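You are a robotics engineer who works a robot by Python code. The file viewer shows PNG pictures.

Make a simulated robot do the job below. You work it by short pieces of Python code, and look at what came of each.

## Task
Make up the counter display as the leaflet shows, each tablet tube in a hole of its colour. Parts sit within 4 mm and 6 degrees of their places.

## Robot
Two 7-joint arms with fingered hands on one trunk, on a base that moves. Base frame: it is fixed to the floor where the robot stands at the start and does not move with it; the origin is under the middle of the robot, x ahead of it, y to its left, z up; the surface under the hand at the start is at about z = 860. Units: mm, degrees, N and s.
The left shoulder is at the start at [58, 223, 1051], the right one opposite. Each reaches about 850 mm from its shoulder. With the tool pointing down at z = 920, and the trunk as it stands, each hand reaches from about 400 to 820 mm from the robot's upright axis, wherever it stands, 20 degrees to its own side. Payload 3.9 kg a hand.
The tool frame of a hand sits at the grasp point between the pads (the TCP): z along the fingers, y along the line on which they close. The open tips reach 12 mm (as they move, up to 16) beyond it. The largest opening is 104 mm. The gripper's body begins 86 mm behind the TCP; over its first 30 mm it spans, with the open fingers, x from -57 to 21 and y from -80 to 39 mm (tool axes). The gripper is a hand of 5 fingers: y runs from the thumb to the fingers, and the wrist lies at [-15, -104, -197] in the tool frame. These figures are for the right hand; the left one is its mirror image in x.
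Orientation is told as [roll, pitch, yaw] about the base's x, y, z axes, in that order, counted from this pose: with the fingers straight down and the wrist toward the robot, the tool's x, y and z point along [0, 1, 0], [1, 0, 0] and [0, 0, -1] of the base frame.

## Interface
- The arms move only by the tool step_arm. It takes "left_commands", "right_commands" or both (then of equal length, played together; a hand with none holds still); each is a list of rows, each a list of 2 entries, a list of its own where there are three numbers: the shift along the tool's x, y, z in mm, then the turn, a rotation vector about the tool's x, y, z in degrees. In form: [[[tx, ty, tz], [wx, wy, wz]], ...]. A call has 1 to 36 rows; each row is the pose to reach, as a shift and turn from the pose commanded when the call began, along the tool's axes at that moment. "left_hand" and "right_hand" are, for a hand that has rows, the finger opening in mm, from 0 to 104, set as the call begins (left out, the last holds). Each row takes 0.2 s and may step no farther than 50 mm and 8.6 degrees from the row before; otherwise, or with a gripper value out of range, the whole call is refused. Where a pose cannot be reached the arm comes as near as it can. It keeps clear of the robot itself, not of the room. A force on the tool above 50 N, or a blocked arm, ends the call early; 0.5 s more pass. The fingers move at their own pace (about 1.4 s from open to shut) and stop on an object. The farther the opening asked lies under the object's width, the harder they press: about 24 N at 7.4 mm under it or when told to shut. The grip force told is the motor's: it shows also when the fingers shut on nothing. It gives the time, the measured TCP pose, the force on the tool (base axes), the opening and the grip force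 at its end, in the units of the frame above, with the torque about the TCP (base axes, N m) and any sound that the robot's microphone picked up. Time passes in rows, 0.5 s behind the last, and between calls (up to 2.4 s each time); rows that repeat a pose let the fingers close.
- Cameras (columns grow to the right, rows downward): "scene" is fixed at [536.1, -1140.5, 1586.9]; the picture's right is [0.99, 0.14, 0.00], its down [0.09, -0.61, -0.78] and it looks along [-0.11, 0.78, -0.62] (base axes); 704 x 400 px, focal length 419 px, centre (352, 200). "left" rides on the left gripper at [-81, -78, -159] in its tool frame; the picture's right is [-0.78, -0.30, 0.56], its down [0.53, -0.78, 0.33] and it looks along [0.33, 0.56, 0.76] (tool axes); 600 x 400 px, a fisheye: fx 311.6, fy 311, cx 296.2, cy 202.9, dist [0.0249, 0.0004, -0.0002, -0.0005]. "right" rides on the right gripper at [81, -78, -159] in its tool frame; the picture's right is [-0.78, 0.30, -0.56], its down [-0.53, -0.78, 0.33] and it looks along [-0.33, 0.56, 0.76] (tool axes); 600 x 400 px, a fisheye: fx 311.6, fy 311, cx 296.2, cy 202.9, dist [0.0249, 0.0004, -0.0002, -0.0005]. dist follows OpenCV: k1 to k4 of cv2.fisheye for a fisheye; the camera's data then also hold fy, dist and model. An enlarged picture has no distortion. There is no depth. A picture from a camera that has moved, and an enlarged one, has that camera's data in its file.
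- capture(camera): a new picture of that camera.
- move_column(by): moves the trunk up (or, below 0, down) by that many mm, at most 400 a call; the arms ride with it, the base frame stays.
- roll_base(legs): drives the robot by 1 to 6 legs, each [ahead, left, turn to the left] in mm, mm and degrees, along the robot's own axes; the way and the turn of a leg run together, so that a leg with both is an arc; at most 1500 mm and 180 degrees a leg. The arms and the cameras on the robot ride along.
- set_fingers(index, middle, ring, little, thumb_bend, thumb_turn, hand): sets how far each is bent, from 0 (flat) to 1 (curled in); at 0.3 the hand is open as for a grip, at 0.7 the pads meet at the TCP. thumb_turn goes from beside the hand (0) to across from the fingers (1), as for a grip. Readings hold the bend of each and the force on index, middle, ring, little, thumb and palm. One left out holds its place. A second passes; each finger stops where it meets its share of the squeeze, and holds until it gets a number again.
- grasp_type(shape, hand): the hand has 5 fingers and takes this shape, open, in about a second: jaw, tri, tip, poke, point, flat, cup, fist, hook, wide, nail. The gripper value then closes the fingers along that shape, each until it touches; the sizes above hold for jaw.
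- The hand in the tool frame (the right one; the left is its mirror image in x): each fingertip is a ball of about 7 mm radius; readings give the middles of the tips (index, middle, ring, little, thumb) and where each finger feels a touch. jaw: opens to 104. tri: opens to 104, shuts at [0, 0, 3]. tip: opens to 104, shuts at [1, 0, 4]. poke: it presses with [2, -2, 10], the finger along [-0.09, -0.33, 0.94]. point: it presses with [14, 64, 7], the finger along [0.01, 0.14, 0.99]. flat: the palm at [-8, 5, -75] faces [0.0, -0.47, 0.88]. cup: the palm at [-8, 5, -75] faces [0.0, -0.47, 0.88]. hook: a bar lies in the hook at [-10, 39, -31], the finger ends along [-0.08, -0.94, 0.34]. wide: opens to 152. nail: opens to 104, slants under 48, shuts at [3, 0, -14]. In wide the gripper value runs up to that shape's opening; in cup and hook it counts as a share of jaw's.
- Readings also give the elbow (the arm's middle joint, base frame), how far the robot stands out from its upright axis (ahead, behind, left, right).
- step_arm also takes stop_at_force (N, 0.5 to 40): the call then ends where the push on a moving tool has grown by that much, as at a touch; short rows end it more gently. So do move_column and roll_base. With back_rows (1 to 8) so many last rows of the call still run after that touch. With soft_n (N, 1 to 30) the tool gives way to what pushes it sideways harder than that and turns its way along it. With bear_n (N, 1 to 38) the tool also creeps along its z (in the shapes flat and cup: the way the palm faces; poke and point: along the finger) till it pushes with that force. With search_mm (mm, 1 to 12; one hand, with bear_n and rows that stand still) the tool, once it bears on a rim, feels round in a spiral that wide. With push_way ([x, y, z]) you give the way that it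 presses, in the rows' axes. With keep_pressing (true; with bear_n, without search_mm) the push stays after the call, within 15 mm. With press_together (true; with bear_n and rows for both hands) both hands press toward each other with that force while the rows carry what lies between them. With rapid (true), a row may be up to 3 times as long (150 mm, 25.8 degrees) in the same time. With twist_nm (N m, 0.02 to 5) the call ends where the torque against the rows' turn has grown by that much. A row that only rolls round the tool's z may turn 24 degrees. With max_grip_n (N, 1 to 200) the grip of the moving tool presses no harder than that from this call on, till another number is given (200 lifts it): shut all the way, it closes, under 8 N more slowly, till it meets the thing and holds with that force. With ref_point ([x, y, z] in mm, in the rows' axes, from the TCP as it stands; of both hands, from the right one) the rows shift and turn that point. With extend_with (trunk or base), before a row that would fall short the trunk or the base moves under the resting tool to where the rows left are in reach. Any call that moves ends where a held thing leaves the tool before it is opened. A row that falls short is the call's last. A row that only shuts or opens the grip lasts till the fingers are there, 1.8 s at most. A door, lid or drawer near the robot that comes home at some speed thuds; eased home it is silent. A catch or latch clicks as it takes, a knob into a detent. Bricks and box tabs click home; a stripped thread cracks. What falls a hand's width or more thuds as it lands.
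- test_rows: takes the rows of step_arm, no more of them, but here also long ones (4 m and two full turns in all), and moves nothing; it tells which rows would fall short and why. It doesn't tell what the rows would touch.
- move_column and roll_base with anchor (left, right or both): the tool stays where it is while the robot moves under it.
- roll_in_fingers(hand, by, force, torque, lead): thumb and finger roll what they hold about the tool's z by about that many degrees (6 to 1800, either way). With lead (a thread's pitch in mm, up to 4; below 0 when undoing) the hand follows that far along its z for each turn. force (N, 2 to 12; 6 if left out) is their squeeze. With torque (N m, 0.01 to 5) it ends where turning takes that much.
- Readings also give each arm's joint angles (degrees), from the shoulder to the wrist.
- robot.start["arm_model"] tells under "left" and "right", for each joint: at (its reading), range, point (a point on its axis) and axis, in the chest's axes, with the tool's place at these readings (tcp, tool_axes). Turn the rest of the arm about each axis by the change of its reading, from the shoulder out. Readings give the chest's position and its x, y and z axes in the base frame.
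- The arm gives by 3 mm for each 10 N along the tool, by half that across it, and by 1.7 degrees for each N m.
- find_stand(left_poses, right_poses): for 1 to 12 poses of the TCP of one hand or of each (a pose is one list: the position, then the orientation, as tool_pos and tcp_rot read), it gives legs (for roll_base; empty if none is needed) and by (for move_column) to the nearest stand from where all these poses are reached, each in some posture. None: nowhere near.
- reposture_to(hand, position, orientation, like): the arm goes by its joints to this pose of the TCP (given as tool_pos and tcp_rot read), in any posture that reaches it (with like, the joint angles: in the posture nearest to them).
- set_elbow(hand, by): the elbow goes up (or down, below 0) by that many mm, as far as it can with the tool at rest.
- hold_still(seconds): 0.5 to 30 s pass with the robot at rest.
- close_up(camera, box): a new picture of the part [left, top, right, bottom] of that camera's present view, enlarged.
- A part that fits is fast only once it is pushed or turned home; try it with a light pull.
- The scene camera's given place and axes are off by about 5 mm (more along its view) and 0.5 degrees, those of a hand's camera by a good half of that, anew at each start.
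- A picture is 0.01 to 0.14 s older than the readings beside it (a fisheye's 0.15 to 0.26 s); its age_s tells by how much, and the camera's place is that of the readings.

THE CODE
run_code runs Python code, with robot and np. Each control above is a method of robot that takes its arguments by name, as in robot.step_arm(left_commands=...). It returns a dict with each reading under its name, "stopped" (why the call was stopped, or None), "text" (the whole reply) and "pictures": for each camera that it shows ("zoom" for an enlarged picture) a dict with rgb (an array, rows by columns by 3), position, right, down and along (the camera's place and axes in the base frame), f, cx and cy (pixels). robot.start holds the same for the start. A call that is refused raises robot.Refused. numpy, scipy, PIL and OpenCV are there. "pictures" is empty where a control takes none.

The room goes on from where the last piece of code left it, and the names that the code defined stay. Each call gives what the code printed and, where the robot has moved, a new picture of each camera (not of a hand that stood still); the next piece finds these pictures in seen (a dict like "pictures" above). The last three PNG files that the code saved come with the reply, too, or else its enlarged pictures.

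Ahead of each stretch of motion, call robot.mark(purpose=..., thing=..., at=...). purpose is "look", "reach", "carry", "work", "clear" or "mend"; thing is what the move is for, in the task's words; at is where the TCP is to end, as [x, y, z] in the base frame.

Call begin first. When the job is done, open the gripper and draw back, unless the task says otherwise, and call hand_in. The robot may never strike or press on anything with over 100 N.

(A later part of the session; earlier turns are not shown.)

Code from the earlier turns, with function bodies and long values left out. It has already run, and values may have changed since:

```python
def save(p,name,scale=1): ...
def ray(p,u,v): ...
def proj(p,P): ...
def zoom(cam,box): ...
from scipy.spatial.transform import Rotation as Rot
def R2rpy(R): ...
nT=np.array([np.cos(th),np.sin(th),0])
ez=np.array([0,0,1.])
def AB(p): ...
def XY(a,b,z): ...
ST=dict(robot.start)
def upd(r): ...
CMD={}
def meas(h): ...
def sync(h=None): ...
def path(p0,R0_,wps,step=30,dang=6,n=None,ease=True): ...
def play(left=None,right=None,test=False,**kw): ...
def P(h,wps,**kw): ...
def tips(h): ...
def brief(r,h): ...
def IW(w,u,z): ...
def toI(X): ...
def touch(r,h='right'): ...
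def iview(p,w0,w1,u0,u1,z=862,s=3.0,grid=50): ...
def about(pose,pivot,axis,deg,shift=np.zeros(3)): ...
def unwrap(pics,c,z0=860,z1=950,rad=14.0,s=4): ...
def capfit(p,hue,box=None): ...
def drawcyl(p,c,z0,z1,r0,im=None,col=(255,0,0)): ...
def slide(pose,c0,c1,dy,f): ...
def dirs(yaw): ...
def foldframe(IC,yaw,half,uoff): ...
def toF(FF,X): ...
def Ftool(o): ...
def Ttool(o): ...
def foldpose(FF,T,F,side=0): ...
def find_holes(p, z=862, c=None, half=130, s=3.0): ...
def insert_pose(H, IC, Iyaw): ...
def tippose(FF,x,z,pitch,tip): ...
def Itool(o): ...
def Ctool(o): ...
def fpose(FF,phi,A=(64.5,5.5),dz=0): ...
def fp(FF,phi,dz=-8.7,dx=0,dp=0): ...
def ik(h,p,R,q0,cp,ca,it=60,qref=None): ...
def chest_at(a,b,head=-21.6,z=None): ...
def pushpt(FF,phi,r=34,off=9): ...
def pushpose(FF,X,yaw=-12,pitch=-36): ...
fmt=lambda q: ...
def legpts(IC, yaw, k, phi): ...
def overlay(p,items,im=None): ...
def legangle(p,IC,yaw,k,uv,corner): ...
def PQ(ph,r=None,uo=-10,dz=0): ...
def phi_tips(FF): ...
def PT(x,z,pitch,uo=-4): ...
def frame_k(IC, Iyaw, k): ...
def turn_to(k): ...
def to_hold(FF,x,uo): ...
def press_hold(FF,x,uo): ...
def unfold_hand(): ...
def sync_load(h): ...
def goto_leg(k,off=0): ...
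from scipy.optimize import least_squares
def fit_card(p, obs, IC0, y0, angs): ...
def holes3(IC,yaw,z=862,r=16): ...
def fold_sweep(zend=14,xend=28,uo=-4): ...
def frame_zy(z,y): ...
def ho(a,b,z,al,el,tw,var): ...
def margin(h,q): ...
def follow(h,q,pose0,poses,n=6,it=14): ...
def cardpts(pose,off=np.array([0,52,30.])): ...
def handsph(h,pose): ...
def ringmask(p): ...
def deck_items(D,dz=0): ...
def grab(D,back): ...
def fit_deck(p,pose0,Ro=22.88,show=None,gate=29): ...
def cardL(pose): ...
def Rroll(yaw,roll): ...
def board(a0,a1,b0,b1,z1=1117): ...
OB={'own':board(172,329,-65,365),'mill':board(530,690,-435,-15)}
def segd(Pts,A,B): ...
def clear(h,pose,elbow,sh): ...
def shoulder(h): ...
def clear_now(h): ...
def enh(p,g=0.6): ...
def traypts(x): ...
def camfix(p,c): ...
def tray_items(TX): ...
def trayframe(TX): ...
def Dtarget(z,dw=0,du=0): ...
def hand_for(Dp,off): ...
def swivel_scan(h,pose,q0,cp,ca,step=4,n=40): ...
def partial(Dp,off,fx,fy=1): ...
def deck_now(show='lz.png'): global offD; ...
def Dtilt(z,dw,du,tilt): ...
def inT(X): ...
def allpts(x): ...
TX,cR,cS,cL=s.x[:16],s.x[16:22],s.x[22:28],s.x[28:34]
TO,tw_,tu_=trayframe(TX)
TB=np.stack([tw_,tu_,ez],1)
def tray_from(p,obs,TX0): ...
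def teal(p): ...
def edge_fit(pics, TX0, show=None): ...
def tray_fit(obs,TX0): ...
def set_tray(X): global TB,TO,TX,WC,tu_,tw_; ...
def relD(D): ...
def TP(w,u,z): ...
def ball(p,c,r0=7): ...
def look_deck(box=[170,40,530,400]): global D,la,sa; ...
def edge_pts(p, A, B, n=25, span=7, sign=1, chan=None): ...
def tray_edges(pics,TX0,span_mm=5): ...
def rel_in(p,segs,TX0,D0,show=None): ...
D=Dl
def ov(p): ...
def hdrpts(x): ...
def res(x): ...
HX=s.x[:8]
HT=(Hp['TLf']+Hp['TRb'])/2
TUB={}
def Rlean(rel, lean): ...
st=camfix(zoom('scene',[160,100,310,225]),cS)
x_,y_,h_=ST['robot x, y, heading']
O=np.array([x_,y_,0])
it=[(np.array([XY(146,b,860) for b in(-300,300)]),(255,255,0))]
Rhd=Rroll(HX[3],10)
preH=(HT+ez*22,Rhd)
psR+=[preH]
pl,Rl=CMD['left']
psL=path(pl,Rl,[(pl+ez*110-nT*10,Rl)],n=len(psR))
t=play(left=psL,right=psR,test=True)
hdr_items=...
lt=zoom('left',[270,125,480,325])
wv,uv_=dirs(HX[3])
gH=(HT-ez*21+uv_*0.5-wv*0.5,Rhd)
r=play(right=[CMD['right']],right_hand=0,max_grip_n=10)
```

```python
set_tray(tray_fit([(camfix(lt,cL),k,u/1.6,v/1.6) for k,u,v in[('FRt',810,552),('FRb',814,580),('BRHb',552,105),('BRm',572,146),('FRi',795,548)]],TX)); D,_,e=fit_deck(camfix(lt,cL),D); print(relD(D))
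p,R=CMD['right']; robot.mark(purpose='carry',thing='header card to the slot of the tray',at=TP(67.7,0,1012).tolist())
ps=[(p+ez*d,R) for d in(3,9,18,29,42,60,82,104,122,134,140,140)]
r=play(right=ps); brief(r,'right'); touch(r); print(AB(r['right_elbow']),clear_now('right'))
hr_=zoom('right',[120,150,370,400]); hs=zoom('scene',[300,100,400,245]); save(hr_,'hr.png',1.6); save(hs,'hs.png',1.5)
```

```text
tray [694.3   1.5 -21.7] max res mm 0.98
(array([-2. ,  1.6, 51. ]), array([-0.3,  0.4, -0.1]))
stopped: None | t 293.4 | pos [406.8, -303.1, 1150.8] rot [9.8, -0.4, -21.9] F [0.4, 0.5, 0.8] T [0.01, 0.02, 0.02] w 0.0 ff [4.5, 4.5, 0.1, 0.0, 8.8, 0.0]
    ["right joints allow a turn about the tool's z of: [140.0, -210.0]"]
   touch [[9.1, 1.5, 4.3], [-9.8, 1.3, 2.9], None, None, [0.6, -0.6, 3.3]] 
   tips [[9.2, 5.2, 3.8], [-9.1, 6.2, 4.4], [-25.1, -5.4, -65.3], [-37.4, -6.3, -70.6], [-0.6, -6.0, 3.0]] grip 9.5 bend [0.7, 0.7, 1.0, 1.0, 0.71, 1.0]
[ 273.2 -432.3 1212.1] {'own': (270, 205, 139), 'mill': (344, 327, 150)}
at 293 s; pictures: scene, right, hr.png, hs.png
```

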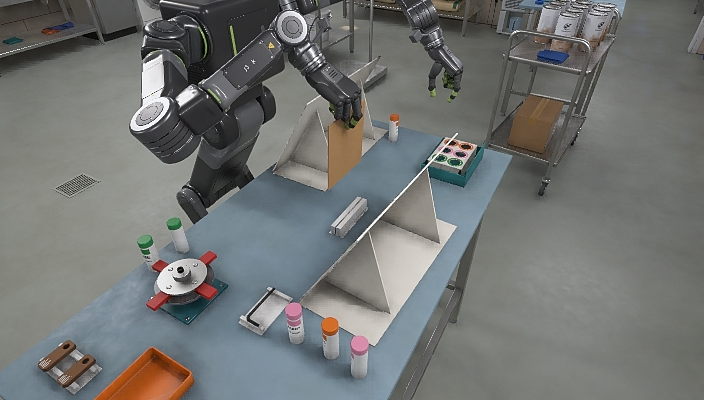

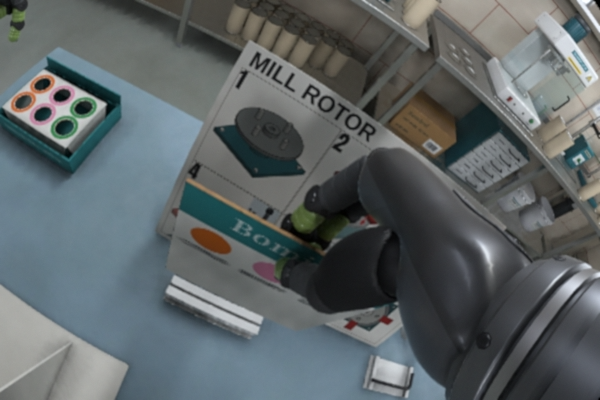

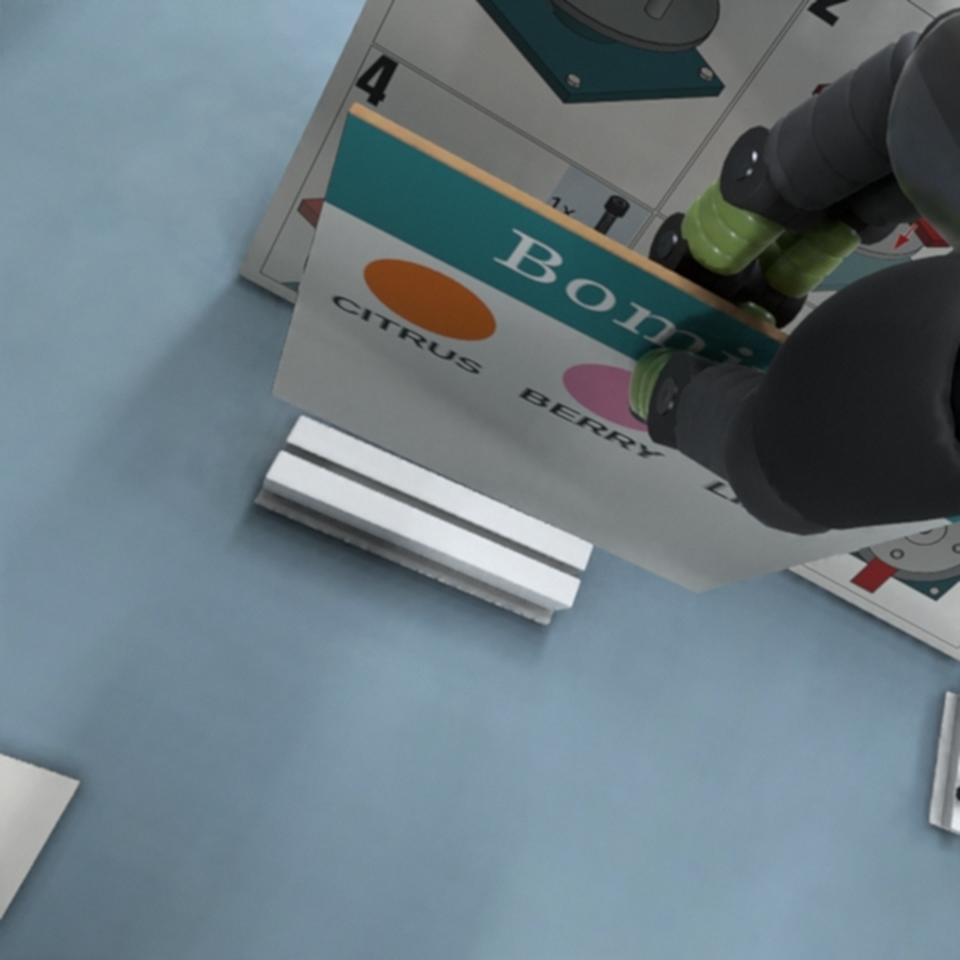

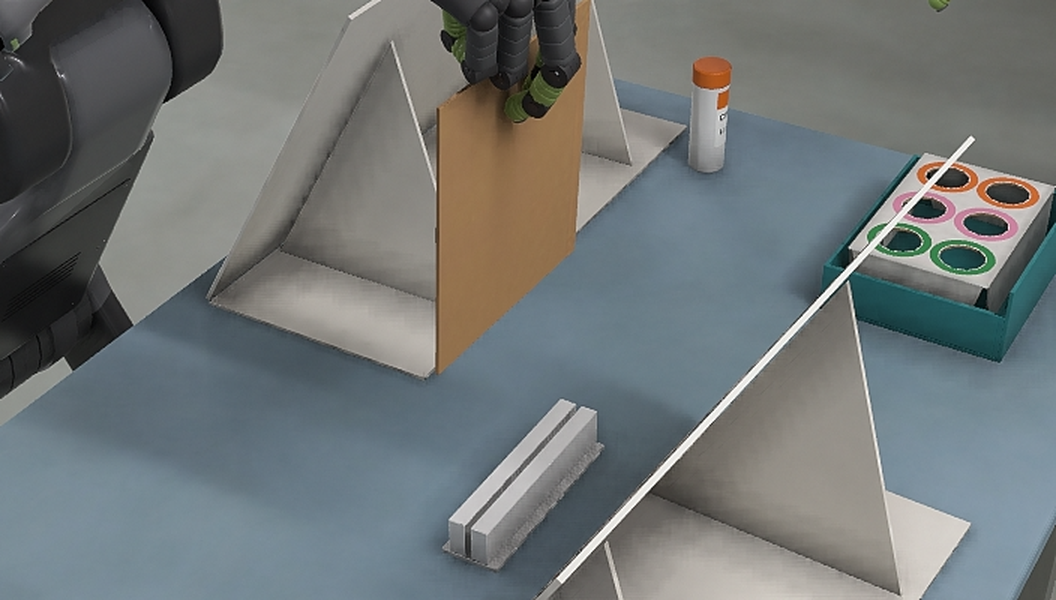

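```python
HWd,HHt,HTh=153.3,169.5,2.1
def hcorn(Hq):   # pose: origin at the middle of the bottom edge, axes (back normal, left, up)
    o,R=Hq; return {a_+b_+c_:o+R@np.array([sw*HTh/2,su*HWd/2,sz*HHt]) for a_,sz in(('T',1),('B',0)) for b_,su in(('L',1),('R',-1)) for c_,sw in(('f',-1),('b',1))}
def fit_hdr(H0,ob,ln=(),prior=None):
    def pose(x): return H0[0]+x[:3],H0[1]@Rot.from_rotvec(x[3:6]).as_matrix()
    def res(x):
        Hp=hcorn(pose(x)); o=[]
        for p,k,u,v,wt in ob: o+=list(wt*(proj(p,Hp[k])-[u,v])/p['f']*np.linalg.norm(Hp[k]-p['position']))
        for p,k1,k2,u,v,wt in ln:
            nn=np.cross(Hp[k1]-p['position'],Hp[k2]-p['position']); nn/=np.linalg.norm(nn); o.append(wt*ray(p,u,v)[1]@nn*np.linalg.norm(Hp[k1]-p['position']))
        return np.r_[o,x[:3]*0.01,x[3:]*1.0]
    s=least_squares(res,np.zeros(6),x_scale=[1,1,1,.01,.01,.01]); print('hdr res',s.fun[:-6].round(1)); return pose(s.x)
pr,Rr=meas('right'); H0=(pr-ez*148,np.stack([tw_,tu_,ez],1)); S_=camfix(hs,cS)
Hq=fit_hdr(H0,[(hr_,'TLf',350/1.6,112/1.6,1),(hr_,'BLf',273/1.6,394/1.6,1),(hr_,'BRf',697/1.6,593/1.6,1),(S_,'TRf',438/1.5,105/1.5,0.4),(S_,'BRf',437/1.5,372/1.5,0.4),(S_,'BLb',576/1.5,248/1.5,0.4)],[(hr_,'TRf','BRf',940/1.6,521/1.6,1),(hr_,'TLf','TRf',778/1.6,342/1.6,1)])
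offH=((Hq[0]-pr)@Rr,Rr.T@Hq[1]); print('bottom centre from TCP (w,u,z)',(Hq[0]-pr)@TB,'rot about w,u,z',np.degrees(Rot.from_matrix(TB.T@Hq[1]).as_rotvec()))
# sweep check for the base turn
x_,y_,h_=ST['robot x, y, heading']; O=np.array([x_,y_,0]); HD=17
def rot_about(X,deg): return O+(np.asarray(X)-O)@Rot.from_euler('z',deg,degrees=True).as_matrix().T
hp=np.array([Hq[0]+Hq[1]@np.array([0,u,z]) for u in np.linspace(-77,77,7) for z in np.linspace(0,170,6)])
for dg in np.linspace(0,HD-h_,5):
    Q=Rot.from_euler('z',dg,degrees=True).as_matrix()
    print(round(dg),[clear(h,(rot_about(meas(h)[0],dg),Q@meas(h)[1]),rot_about(ST[h+'_elbow'],dg),rot_about(shoulder(h),dg)) for h in('right','left')],[np.linalg.norm(OB[k][:,None]-rot_about(hp,dg)[None],axis=2).min().round() for k in OB])
```

```text
hdr res [-0.4 -0.4 -0.7 -0.   0.6 -0.1 -0.2  0.7  0.2  0.6  0.   0.6  1.   0.5]
bottom centre from TCP (w,u,z) [  -5.9    0.4 -147.1] rot about w,u,z [-0.2  2.4 -1.1]
0 [{'own': (270, 205, 139), 'mill': (344, 327, 150)}, {'own': (189, 150, 177), 'mill': (609, 344, 270)}] [np.float64(161.0), np.float64(114.0)]
10 [{'own': (225, 183, 138), 'mill': (283, 291, 134)}, {'own': (236, 135, 131), 'mill': (648, 428, 349)}] [np.float64(166.0), np.float64(91.0)]
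20 [{'own': (180, 165, 144), 'mill': (230, 238, 131)}, {'own': (291, 126, 91), 'mill': (675, 512, 433)}] [np.float64(157.0), np.float64(77.0)]
29 [{'own': (136, 153, 138), 'mill': (186, 194, 173)}, {'own': (348, 147, 99), 'mill': (700, 592, 515)}] [np.float64(135.0), np.float64(93.0)]
39 [{'own': (99, 151, 117), 'mill': (152, 160, 243)}, {'own': (387, 196, 136), 'mill': (721, 667, 593)}] [np.float64(100.0), np.float64(165.0)]
at 293 s; pictures: none, as the robot has not moved
```

```python
r=upd(robot.roll_base(legs=[[0,0,float(HD-h_)]])); sync(); brief(r,'right'); print(r['robot x, y, heading'],AB(r['right_tool_pos']),AB(r['right_elbow']),clear_now('right'),r['right_joint angles'])
pr,Rr=meas('right')
def Htarget(z,dw=0,du=0,lean=0):
    xs=(TX[14]+TX[3]-TX[15])/2; return (TO+tw_*(xs+dw)+tu_*du+ez*(z-860),TB@Rot.from_rotvec([0,np.radians(lean),0]).as_matrix())
hov=hand_for(Htarget(932,-6,0,-1),offH); print(AB(hov[0]),R2rpy(hov[1]))
ps=P('right',[(hov[0]*0.8+pr*0.2+ez*12,hov[1]@Rot.from_rotvec(Rot.from_matrix(hov[1].T@Rr).as_rotvec()*0.2).as_matrix()),hov],step=30,dang=5)
q=np.array(ST['right_joint angles']); cp,ca=np.array(ST['chest position']),np.array(ST['chest axes'])
for pp in ps[::3]+[hov,hand_for(Htarget(862.4),offH)]:
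    q,e,pts=ik('right',*pp,q,cp,ca,it=12); print(AB(pp[0]).round(),q.round(),AB(pts[3]).round(),clear('right',pp,pts[3],pts[1]))
print(len(ps),play(right=ps+[hand_for(Htarget(862.4),offH)],test=True))
```

```text
stopped: None | t 295.8 | pos [514.9, 2.7, 1149.8] rot [9.7, -0.4, 17.6] F [-0.3, 0.4, -0.4] T [0.03, -0.02, -0.04] w 0.0 ff [4.4, 4.0, 0.1, 0.0, 8.3, 0.0]
[34.3, 1.7, 17.5] [ 477.7  192.1 1149.8] [ 500.8 -175.7 1215.8] {'own': (99, 153, 118), 'mill': (153, 161, 243)} [74.6, 45.2, -55.8, 119.7, 59.6, -92.5, 66.6]
[ 700.9  256.2 1079.1] [  9.9  -3.8 -20.8]
[ 491.  196. 1147.] [ 76.  46. -59. 117.  59. -91.  68.] [ 504. -177. 1219.] {'own': (101, 157, 129), 'mill': (152, 160, 236)}
[ 554.  214. 1131.] [ 78.  43. -64. 107.  52. -88.  71.] [ 505. -162. 1221.] {'own': (98, 162, 178), 'mill': (152, 160, 208)}
[ 630.  236. 1112.] [ 79.  37. -68.  90.  45. -86.  75.] [ 504. -128. 1221.] {'own': (88, 161, 221), 'mill': (153, 161, 192)}
[ 689.  253. 1086.] [ 79.  31. -70.  73.  40. -82.  78.] [ 499.  -90. 1219.] {'own': (77, 147, 241), 'mill': (156, 153, 194)}
[ 701.  256. 1079.] [ 79.  29. -71.  69.  39. -80.  79.] [ 497.  -81. 1219.] {'own': (75, 145, 245), 'mill': (158, 151, 195)}
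[ 709.  256. 1010.] [ 74.  28. -73.  64.  37. -73.  80.] [ 490.  -78. 1189.] {'own': (58, 125, 229), 'mill': (148, 128, 186)}
11 every row is in reach
right fingertips at the last pose, as now bent (base frame): [[763.0, -16.0, 1007.0], [757.0, -32.0, 1005.0], [735.0, -53.0, 1069.0], [728.0, -65.0, 1073.0], [748.0, -19.0, 1006.0]]
at 296 s; pictures: scene, right, left
```

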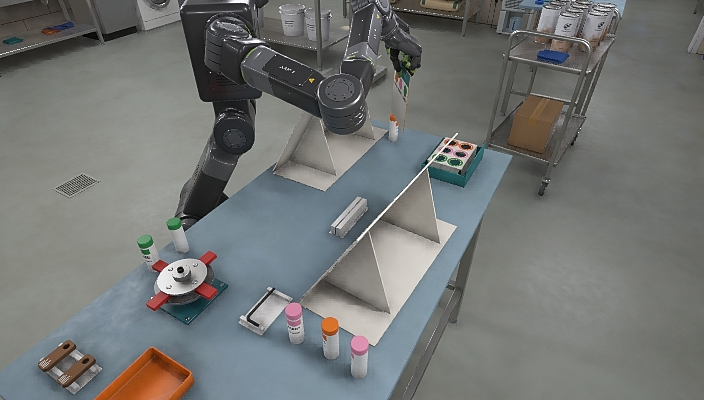

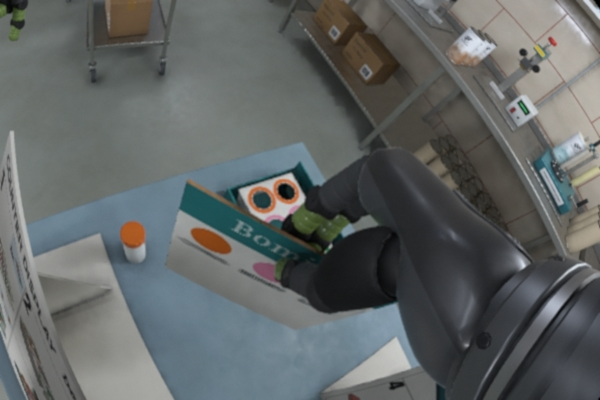

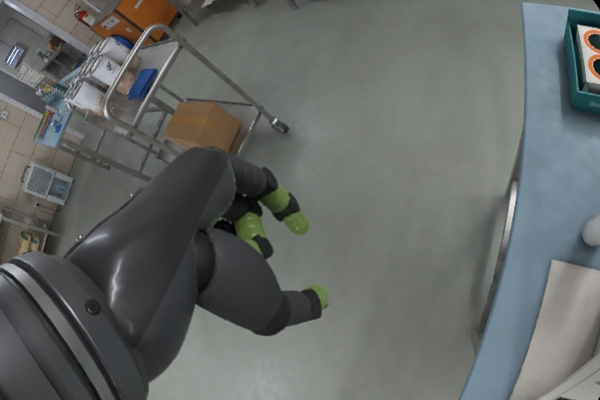

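```python
o1z=zoom('right',[105,205,165,275]); save(overlay(o1z,[],drawcyl(o1z,TUB['orange1'],860,951.5,15.25)),'o1.png')
r=play(right=ps+[hov]); brief(r,'right'); print(AB(r['right_elbow']),clear_now('right'))
hr_=zoom('right',[110,150,360,400]); hs=zoom('scene',[425,75,515,195])
pr,Rr=meas('right'); Hq=(pr+Rr@offH[0],Rr@offH[1])
save(overlay(hr_,hdr_items(hcorn(Hq))+tray_items(TX)[3:5]),'hr.png',1.8); save(overlay(camfix(hs,cS),hdr_items(hcorn(Hq))+tray_items(TX)[3:5]),'hs.png',1.8)
```

```text
stopped: None | t 298.7 | pos [745.4, -21.2, 1078.2] rot [10.0, -3.6, -20.6] F [-0.5, 0.2, -0.8] T [0.02, 0.0, -0.02] w 0.0 ff [4.4, 4.0, 0.0, 0.1, 8.5, 0.1]
    ["right joints allow a turn about the tool's z of: [50.0, -110.0]"]
[ 491.3  -75.2 1200.3] {'own': (64, 131, 245), 'mill': (153, 148, 194)}
at 299 s; pictures: scene, right, o1.png, hr.png, hs.png
```

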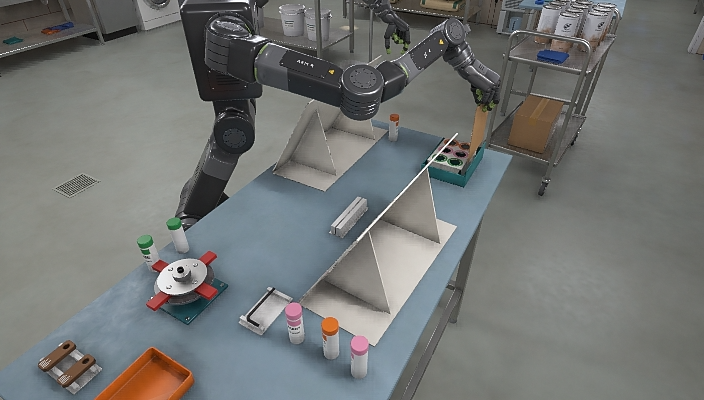

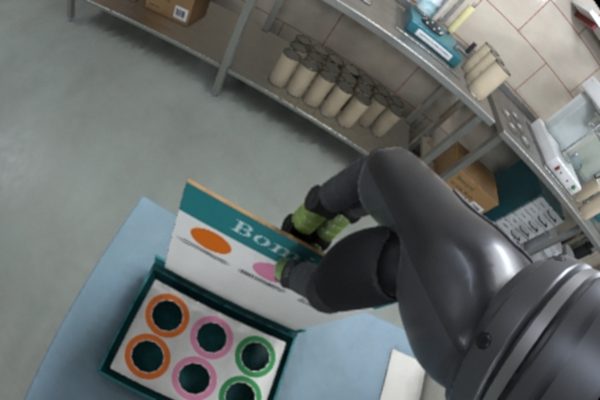

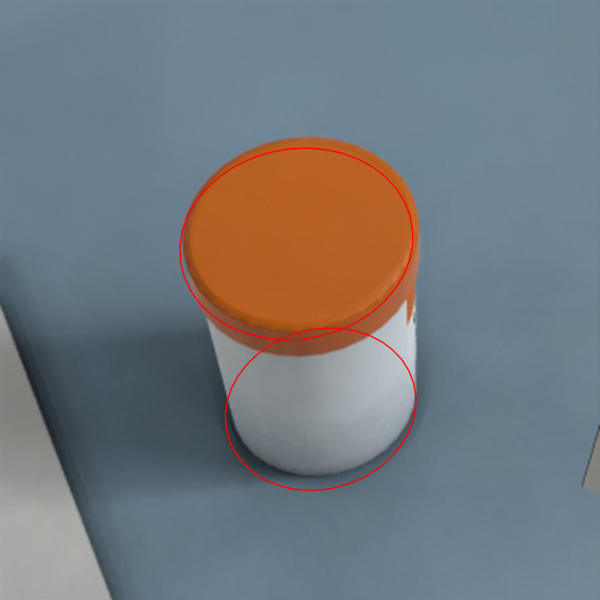

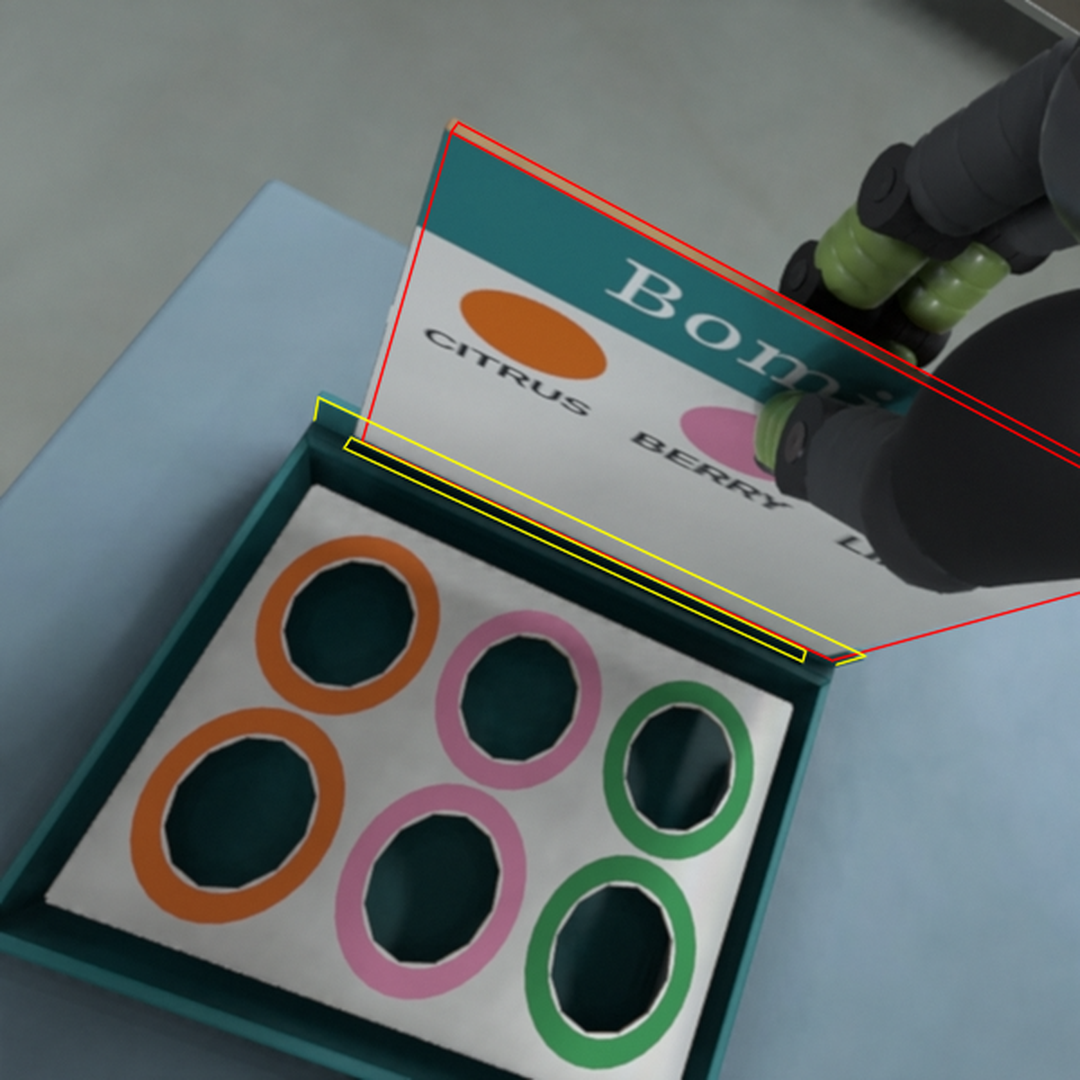

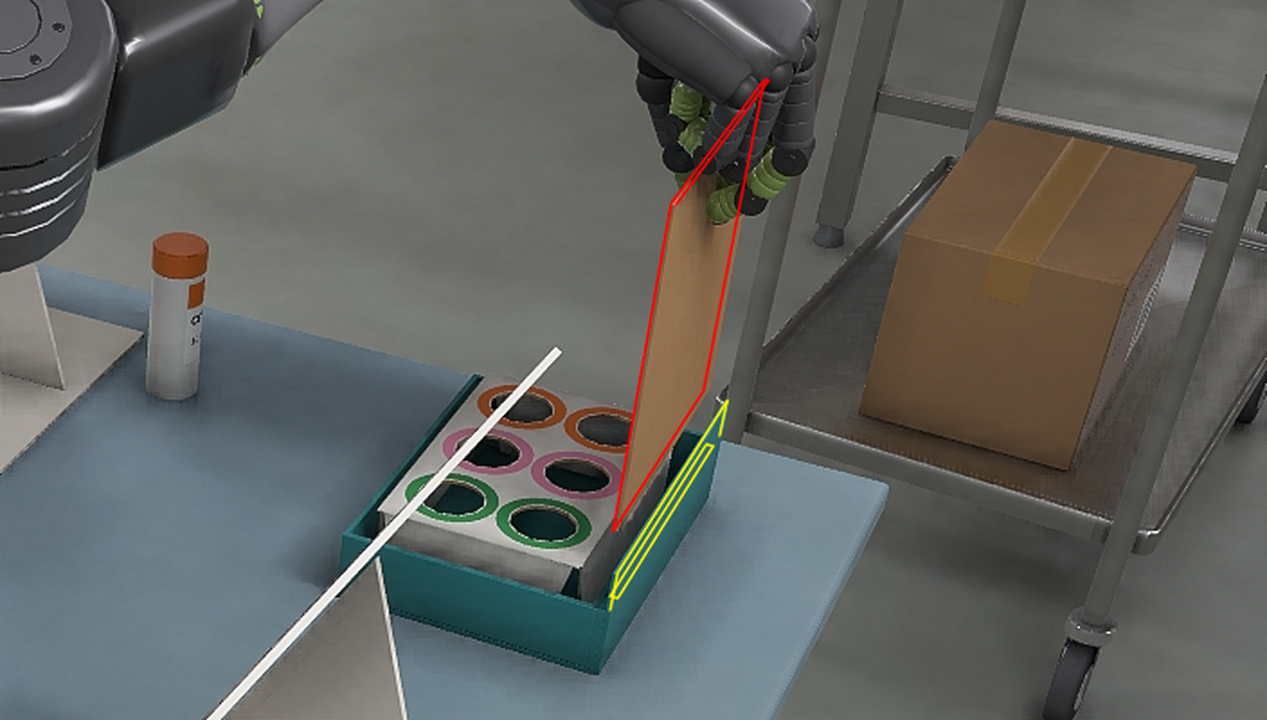

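```python
def hh(z,dw,lean): return hand_for(Htarget(z,dw,-0.4,lean),offH)
ps=[hh(925,-5.5,-1),hh(916,-4,-1),hh(910,-1.5,-1),hh(907,1.2,-1),hh(905,2.0,-1)]
r=play(right=ps); brief(r,'right')
r=play(right=[hh(901,2.0,-1),hh(897,2.0,-1),hh(893,1.8,-1),hh(889,1.4,-0.8),hh(888,1.2,-0.7)],stop_at_force=1.5); brief(r,'right'); print(clear_now('right'))
hr_=zoom('right',[110,150,360,400]); hs=zoom('scene',[425,85,515,195])
pr,Rr=meas('right'); Hq=(pr+Rr@offH[0],Rr@offH[1])
save(overlay(hr_,hdr_items(hcorn(Hq))),'hr.png',1.8); save(overlay(camfix(hs,cS),hdr_items(hcorn(Hq))+tray_items(TX)[:1]),'hs.png',1.8)
```

```text
stopped: None | t 299.9 | pos [753.5, -23.7, 1051.9] rot [9.9, -3.6, -20.6] F [-0.2, -0.1, 0.4] T [0.03, 0.01, 0.03] w 0.0 ff [4.1, 4.6, 0.0, 0.0, 8.8, 0.0]
    ["right joints allow a turn about the tool's z of: [50.0, -100.0]"]
stopped: None | t 301.2 | pos [753.0, -22.1, 1035.4] rot [10.0, -3.6, -20.6] F [0.1, 0.4, -0.7] T [0.01, -0.01, -0.01] w 0.0 ff [4.1, 4.6, 0.1, 0.0, 8.8, 0.1]
    ["right joints allow a turn about the tool's z of: [50.0, -100.0]"]
{'own': (55, 122, 234), 'mill': (145, 132, 191)}
at 301 s; pictures: scene, right, hr.png, hs.png
```

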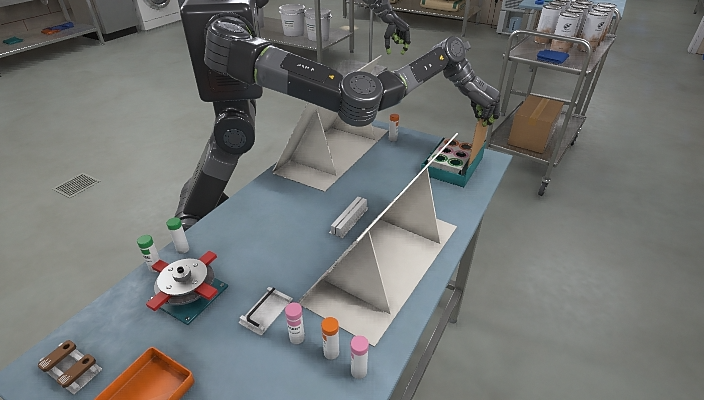

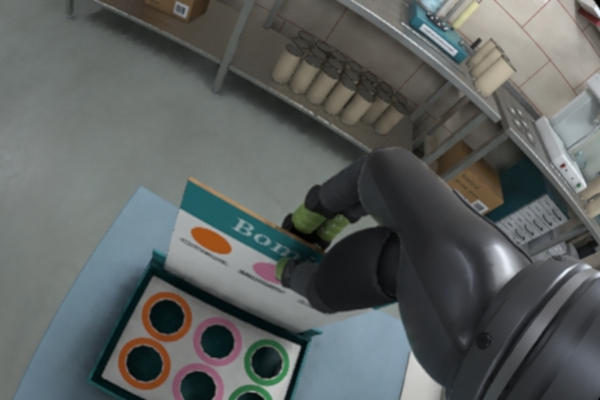

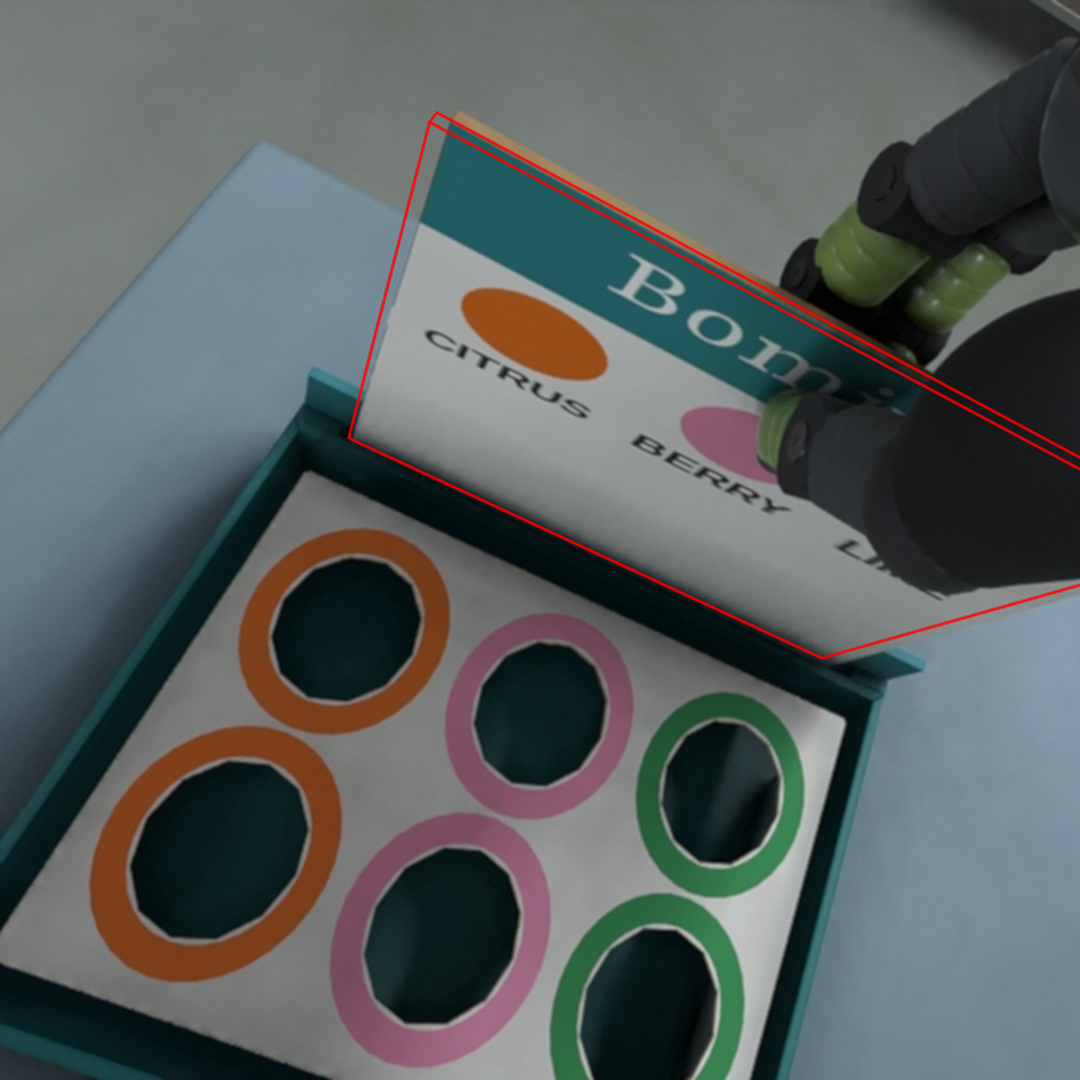

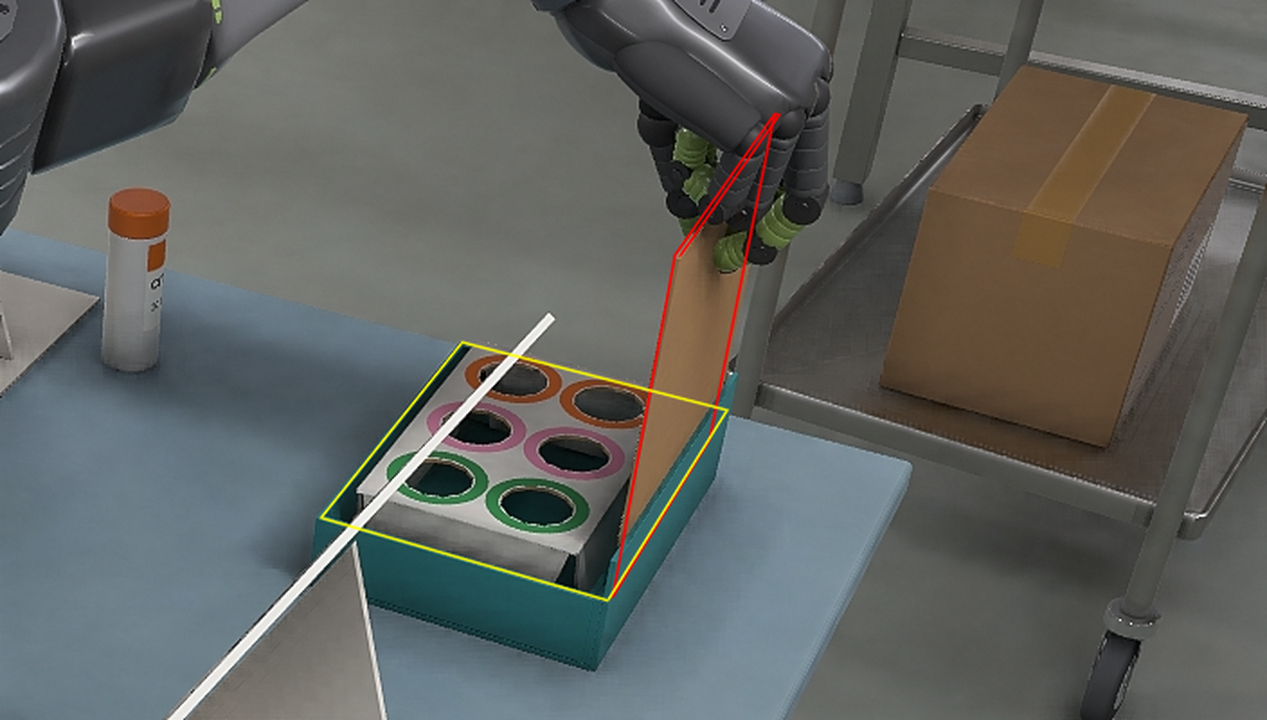

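```python
e1=zoom('right',[140,240,190,290]); e2=zoom('right',[270,305,330,365])
save(np.hstack([enh(e1,0.5),enh(e2,0.5)]),'e.png',1.2)
```

```text
at 301 s; pictures: e.png
```

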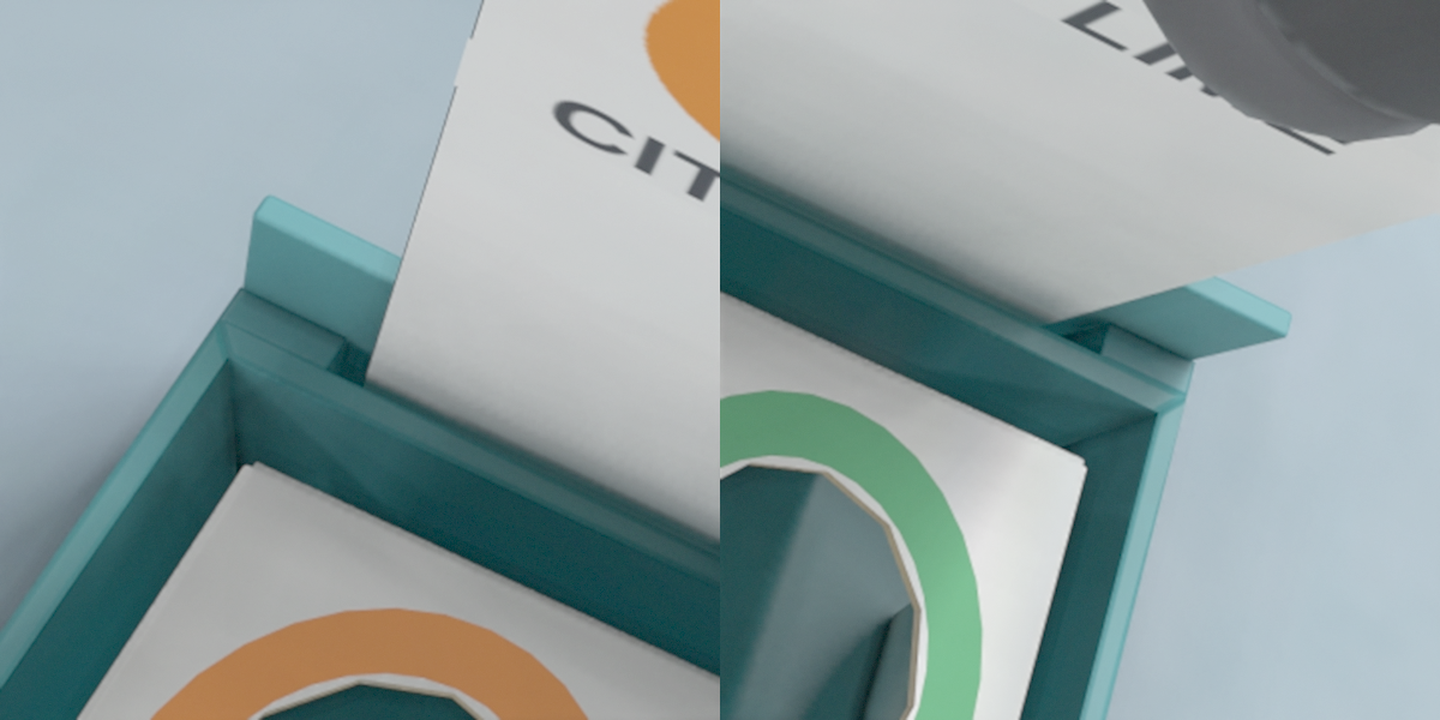

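```python
def hh(z,dw,lean,du=-1.0): return hand_for(Htarget(z,dw,du,lean),offH)
robot.mark(purpose='work',thing='push the header card home in its slot',at=hh(862.4,0.3,0)[0].tolist())
ps=[hh(883,1.0,-0.5,-0.7),hh(878,0.7,-0.3),hh(873,0.5,-0.1),hh(868,0.4,0),hh(864,0.4,0),hh(861,0.4,0),hh(858.5,0.4,0),hh(856,0.4,0)]
r=play(right=ps,stop_at_force=3); brief(r,'right'); touch(r); print(clear_now('right'))
pr,Rr=meas('right'); Hq=(pr+Rr@offH[0],Rr@offH[1]); print('bottom (w,u,z)',inT(Hq[0]))
hs=zoom('scene',[425,85,515,195]); save(overlay(camfix(hs,cS),hdr_items(hcorn(Htarget(862.4)))+tray_items(TX)[:1]),'hs.png',1.8)
```

```text
stopped: stopped in row 8 (right hand): the force on the tool changed by as much as was asked; the commanded pose now lies on the row's line, as far along as the tool got | t 303.3 | pos [753.6, -23.5, 1009.1] rot [10.1, -3.0, -20.6] F [0.4, 0.2, 1.2] T [0.01, 0.0, -0.02] w 0.0 ff [4.2, 5.0, 0.0, 0.1, 9.3, 0.1]
    ["right joints allow a turn about the tool's z of: [50.0, -100.0]", "stopped in row 8 (right hand): the force on the tool changed by as much as was asked; the commanded pose now lies on the row's line, as far along as the tool got"]
   touch [[8.5, 2.1, 2.8], [-8.5, 0.4, 2.5], None, None, [-0.3, -0.7, 2.3]] 
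   tips [[8.0, 6.5, 4.5], [-9.1, 6.2, 4.4], [-25.6, -4.5, -64.5], [-37.4, -6.3, -70.6], [0.8, -6.3, 3.1]] grip 10.2 bend [0.7, 0.7, 1.0, 1.0, 0.71, 1.0]
{'own': (47, 111, 228), 'mill': (147, 128, 185)}
bottom (w,u,z) [68.2 -0.2  1.9]
at 303 s; pictures: scene, right, hs.png
```

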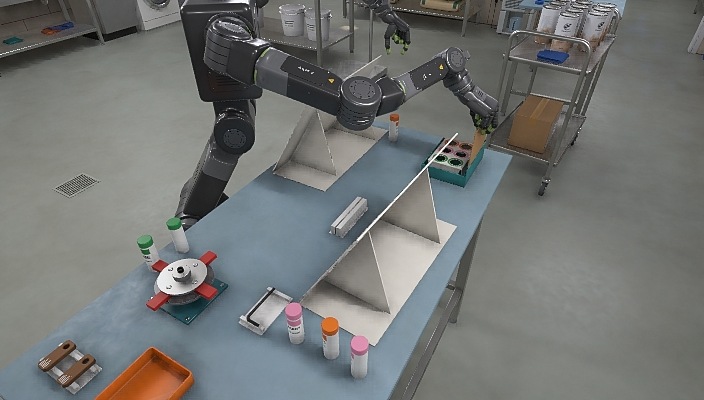

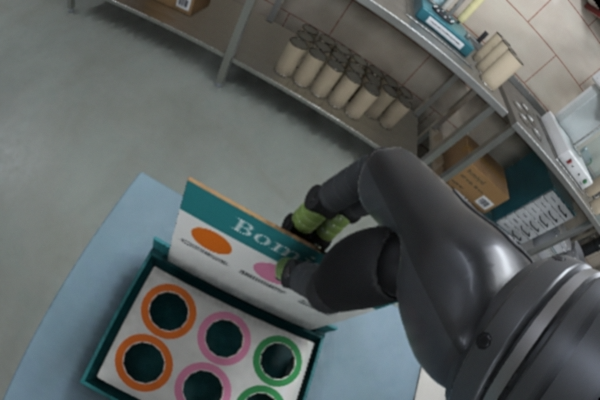

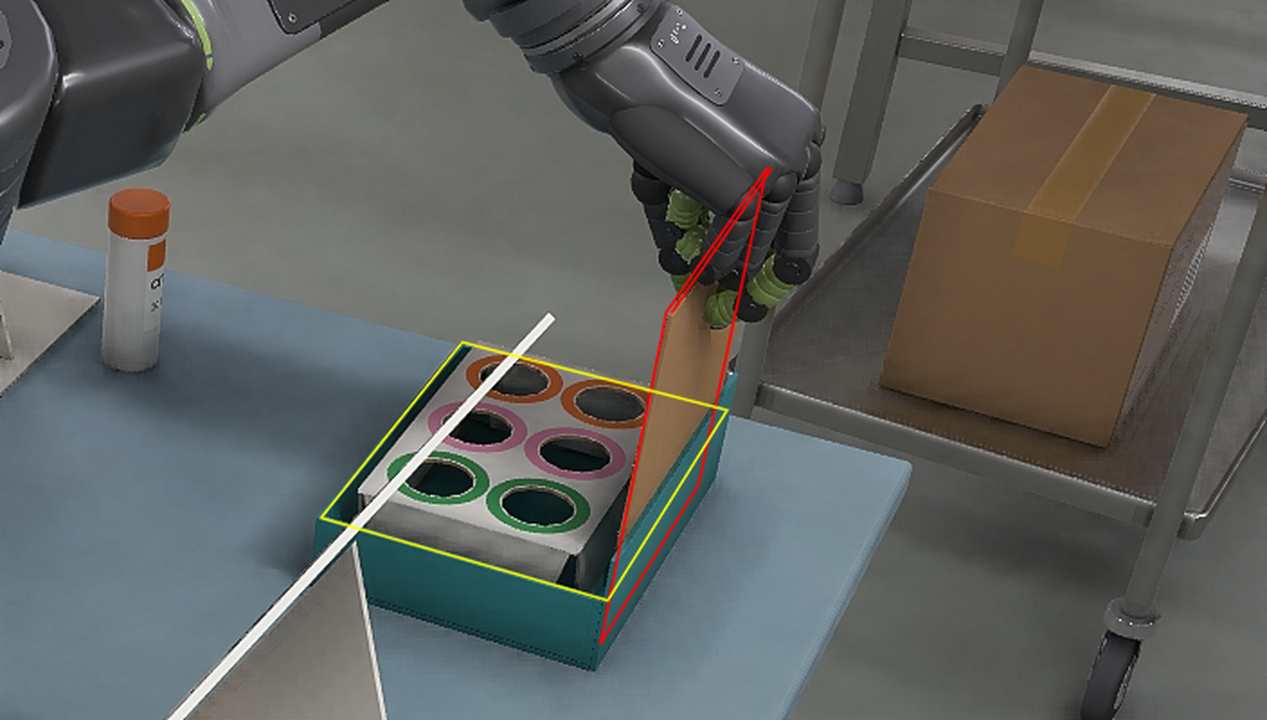

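```python
sync('right'); p,R=CMD['right']
r=play(right=[(p+tw_*1.5,R)])
p,R=CMD['right']; robot.mark(purpose='clear',thing='header card',at=(p+ez*60).tolist())
r=play(right=[(p,R),(p+ez*2,R)]+[(p+ez*d,R) for d in(10,22,36,50,58,60)],right_hand=46,max_grip_n=200); brief(r,'right'); touch(r); print(AB(r['right_elbow']),r['right_joint angles'])
hr_=zoom('right',[60,150,360,400]); hs=zoom('scene',[425,85,515,195])
save(overlay(hr_,hdr_items(hcorn(Htarget(862.4)))),'hr.png',1.6); save(overlay(camfix(hs,cS),hdr_items(hcorn(Htarget(862.4)))+tray_items(TX)[:1]),'hs.png',1.8)
```

```text
stopped: None | t 307.2 | pos [756.5, -24.4, 1068.8] rot [10.0, -2.9, -20.5] F [-0.9, 0.2, -0.4] T [-0.02, 0.0, -0.01] w 46.2 ff [0.0, 0.1, 0.0, 0.1, 0.0, 0.0]
    ["right joints allow a turn about the tool's z of: [50.0, -100.0]"]
   touch None 
   tips [[8.6, 29.9, 2.5], [-8.7, 30.1, 3.2], [-24.7, -7.4, -56.0], [-36.0, -8.9, -62.3], [0.2, -31.5, 3.6]] grip 0.1 bend [0.53, 0.53, 0.95, 0.96, 0.51, 1.0]
[ 492.2  -75.6 1194.8] [74.7, 27.4, -62.2, 66.7, 34.0, -80.8, 73.7]
at 307 s; pictures: scene, right, hr.png, hs.png
```

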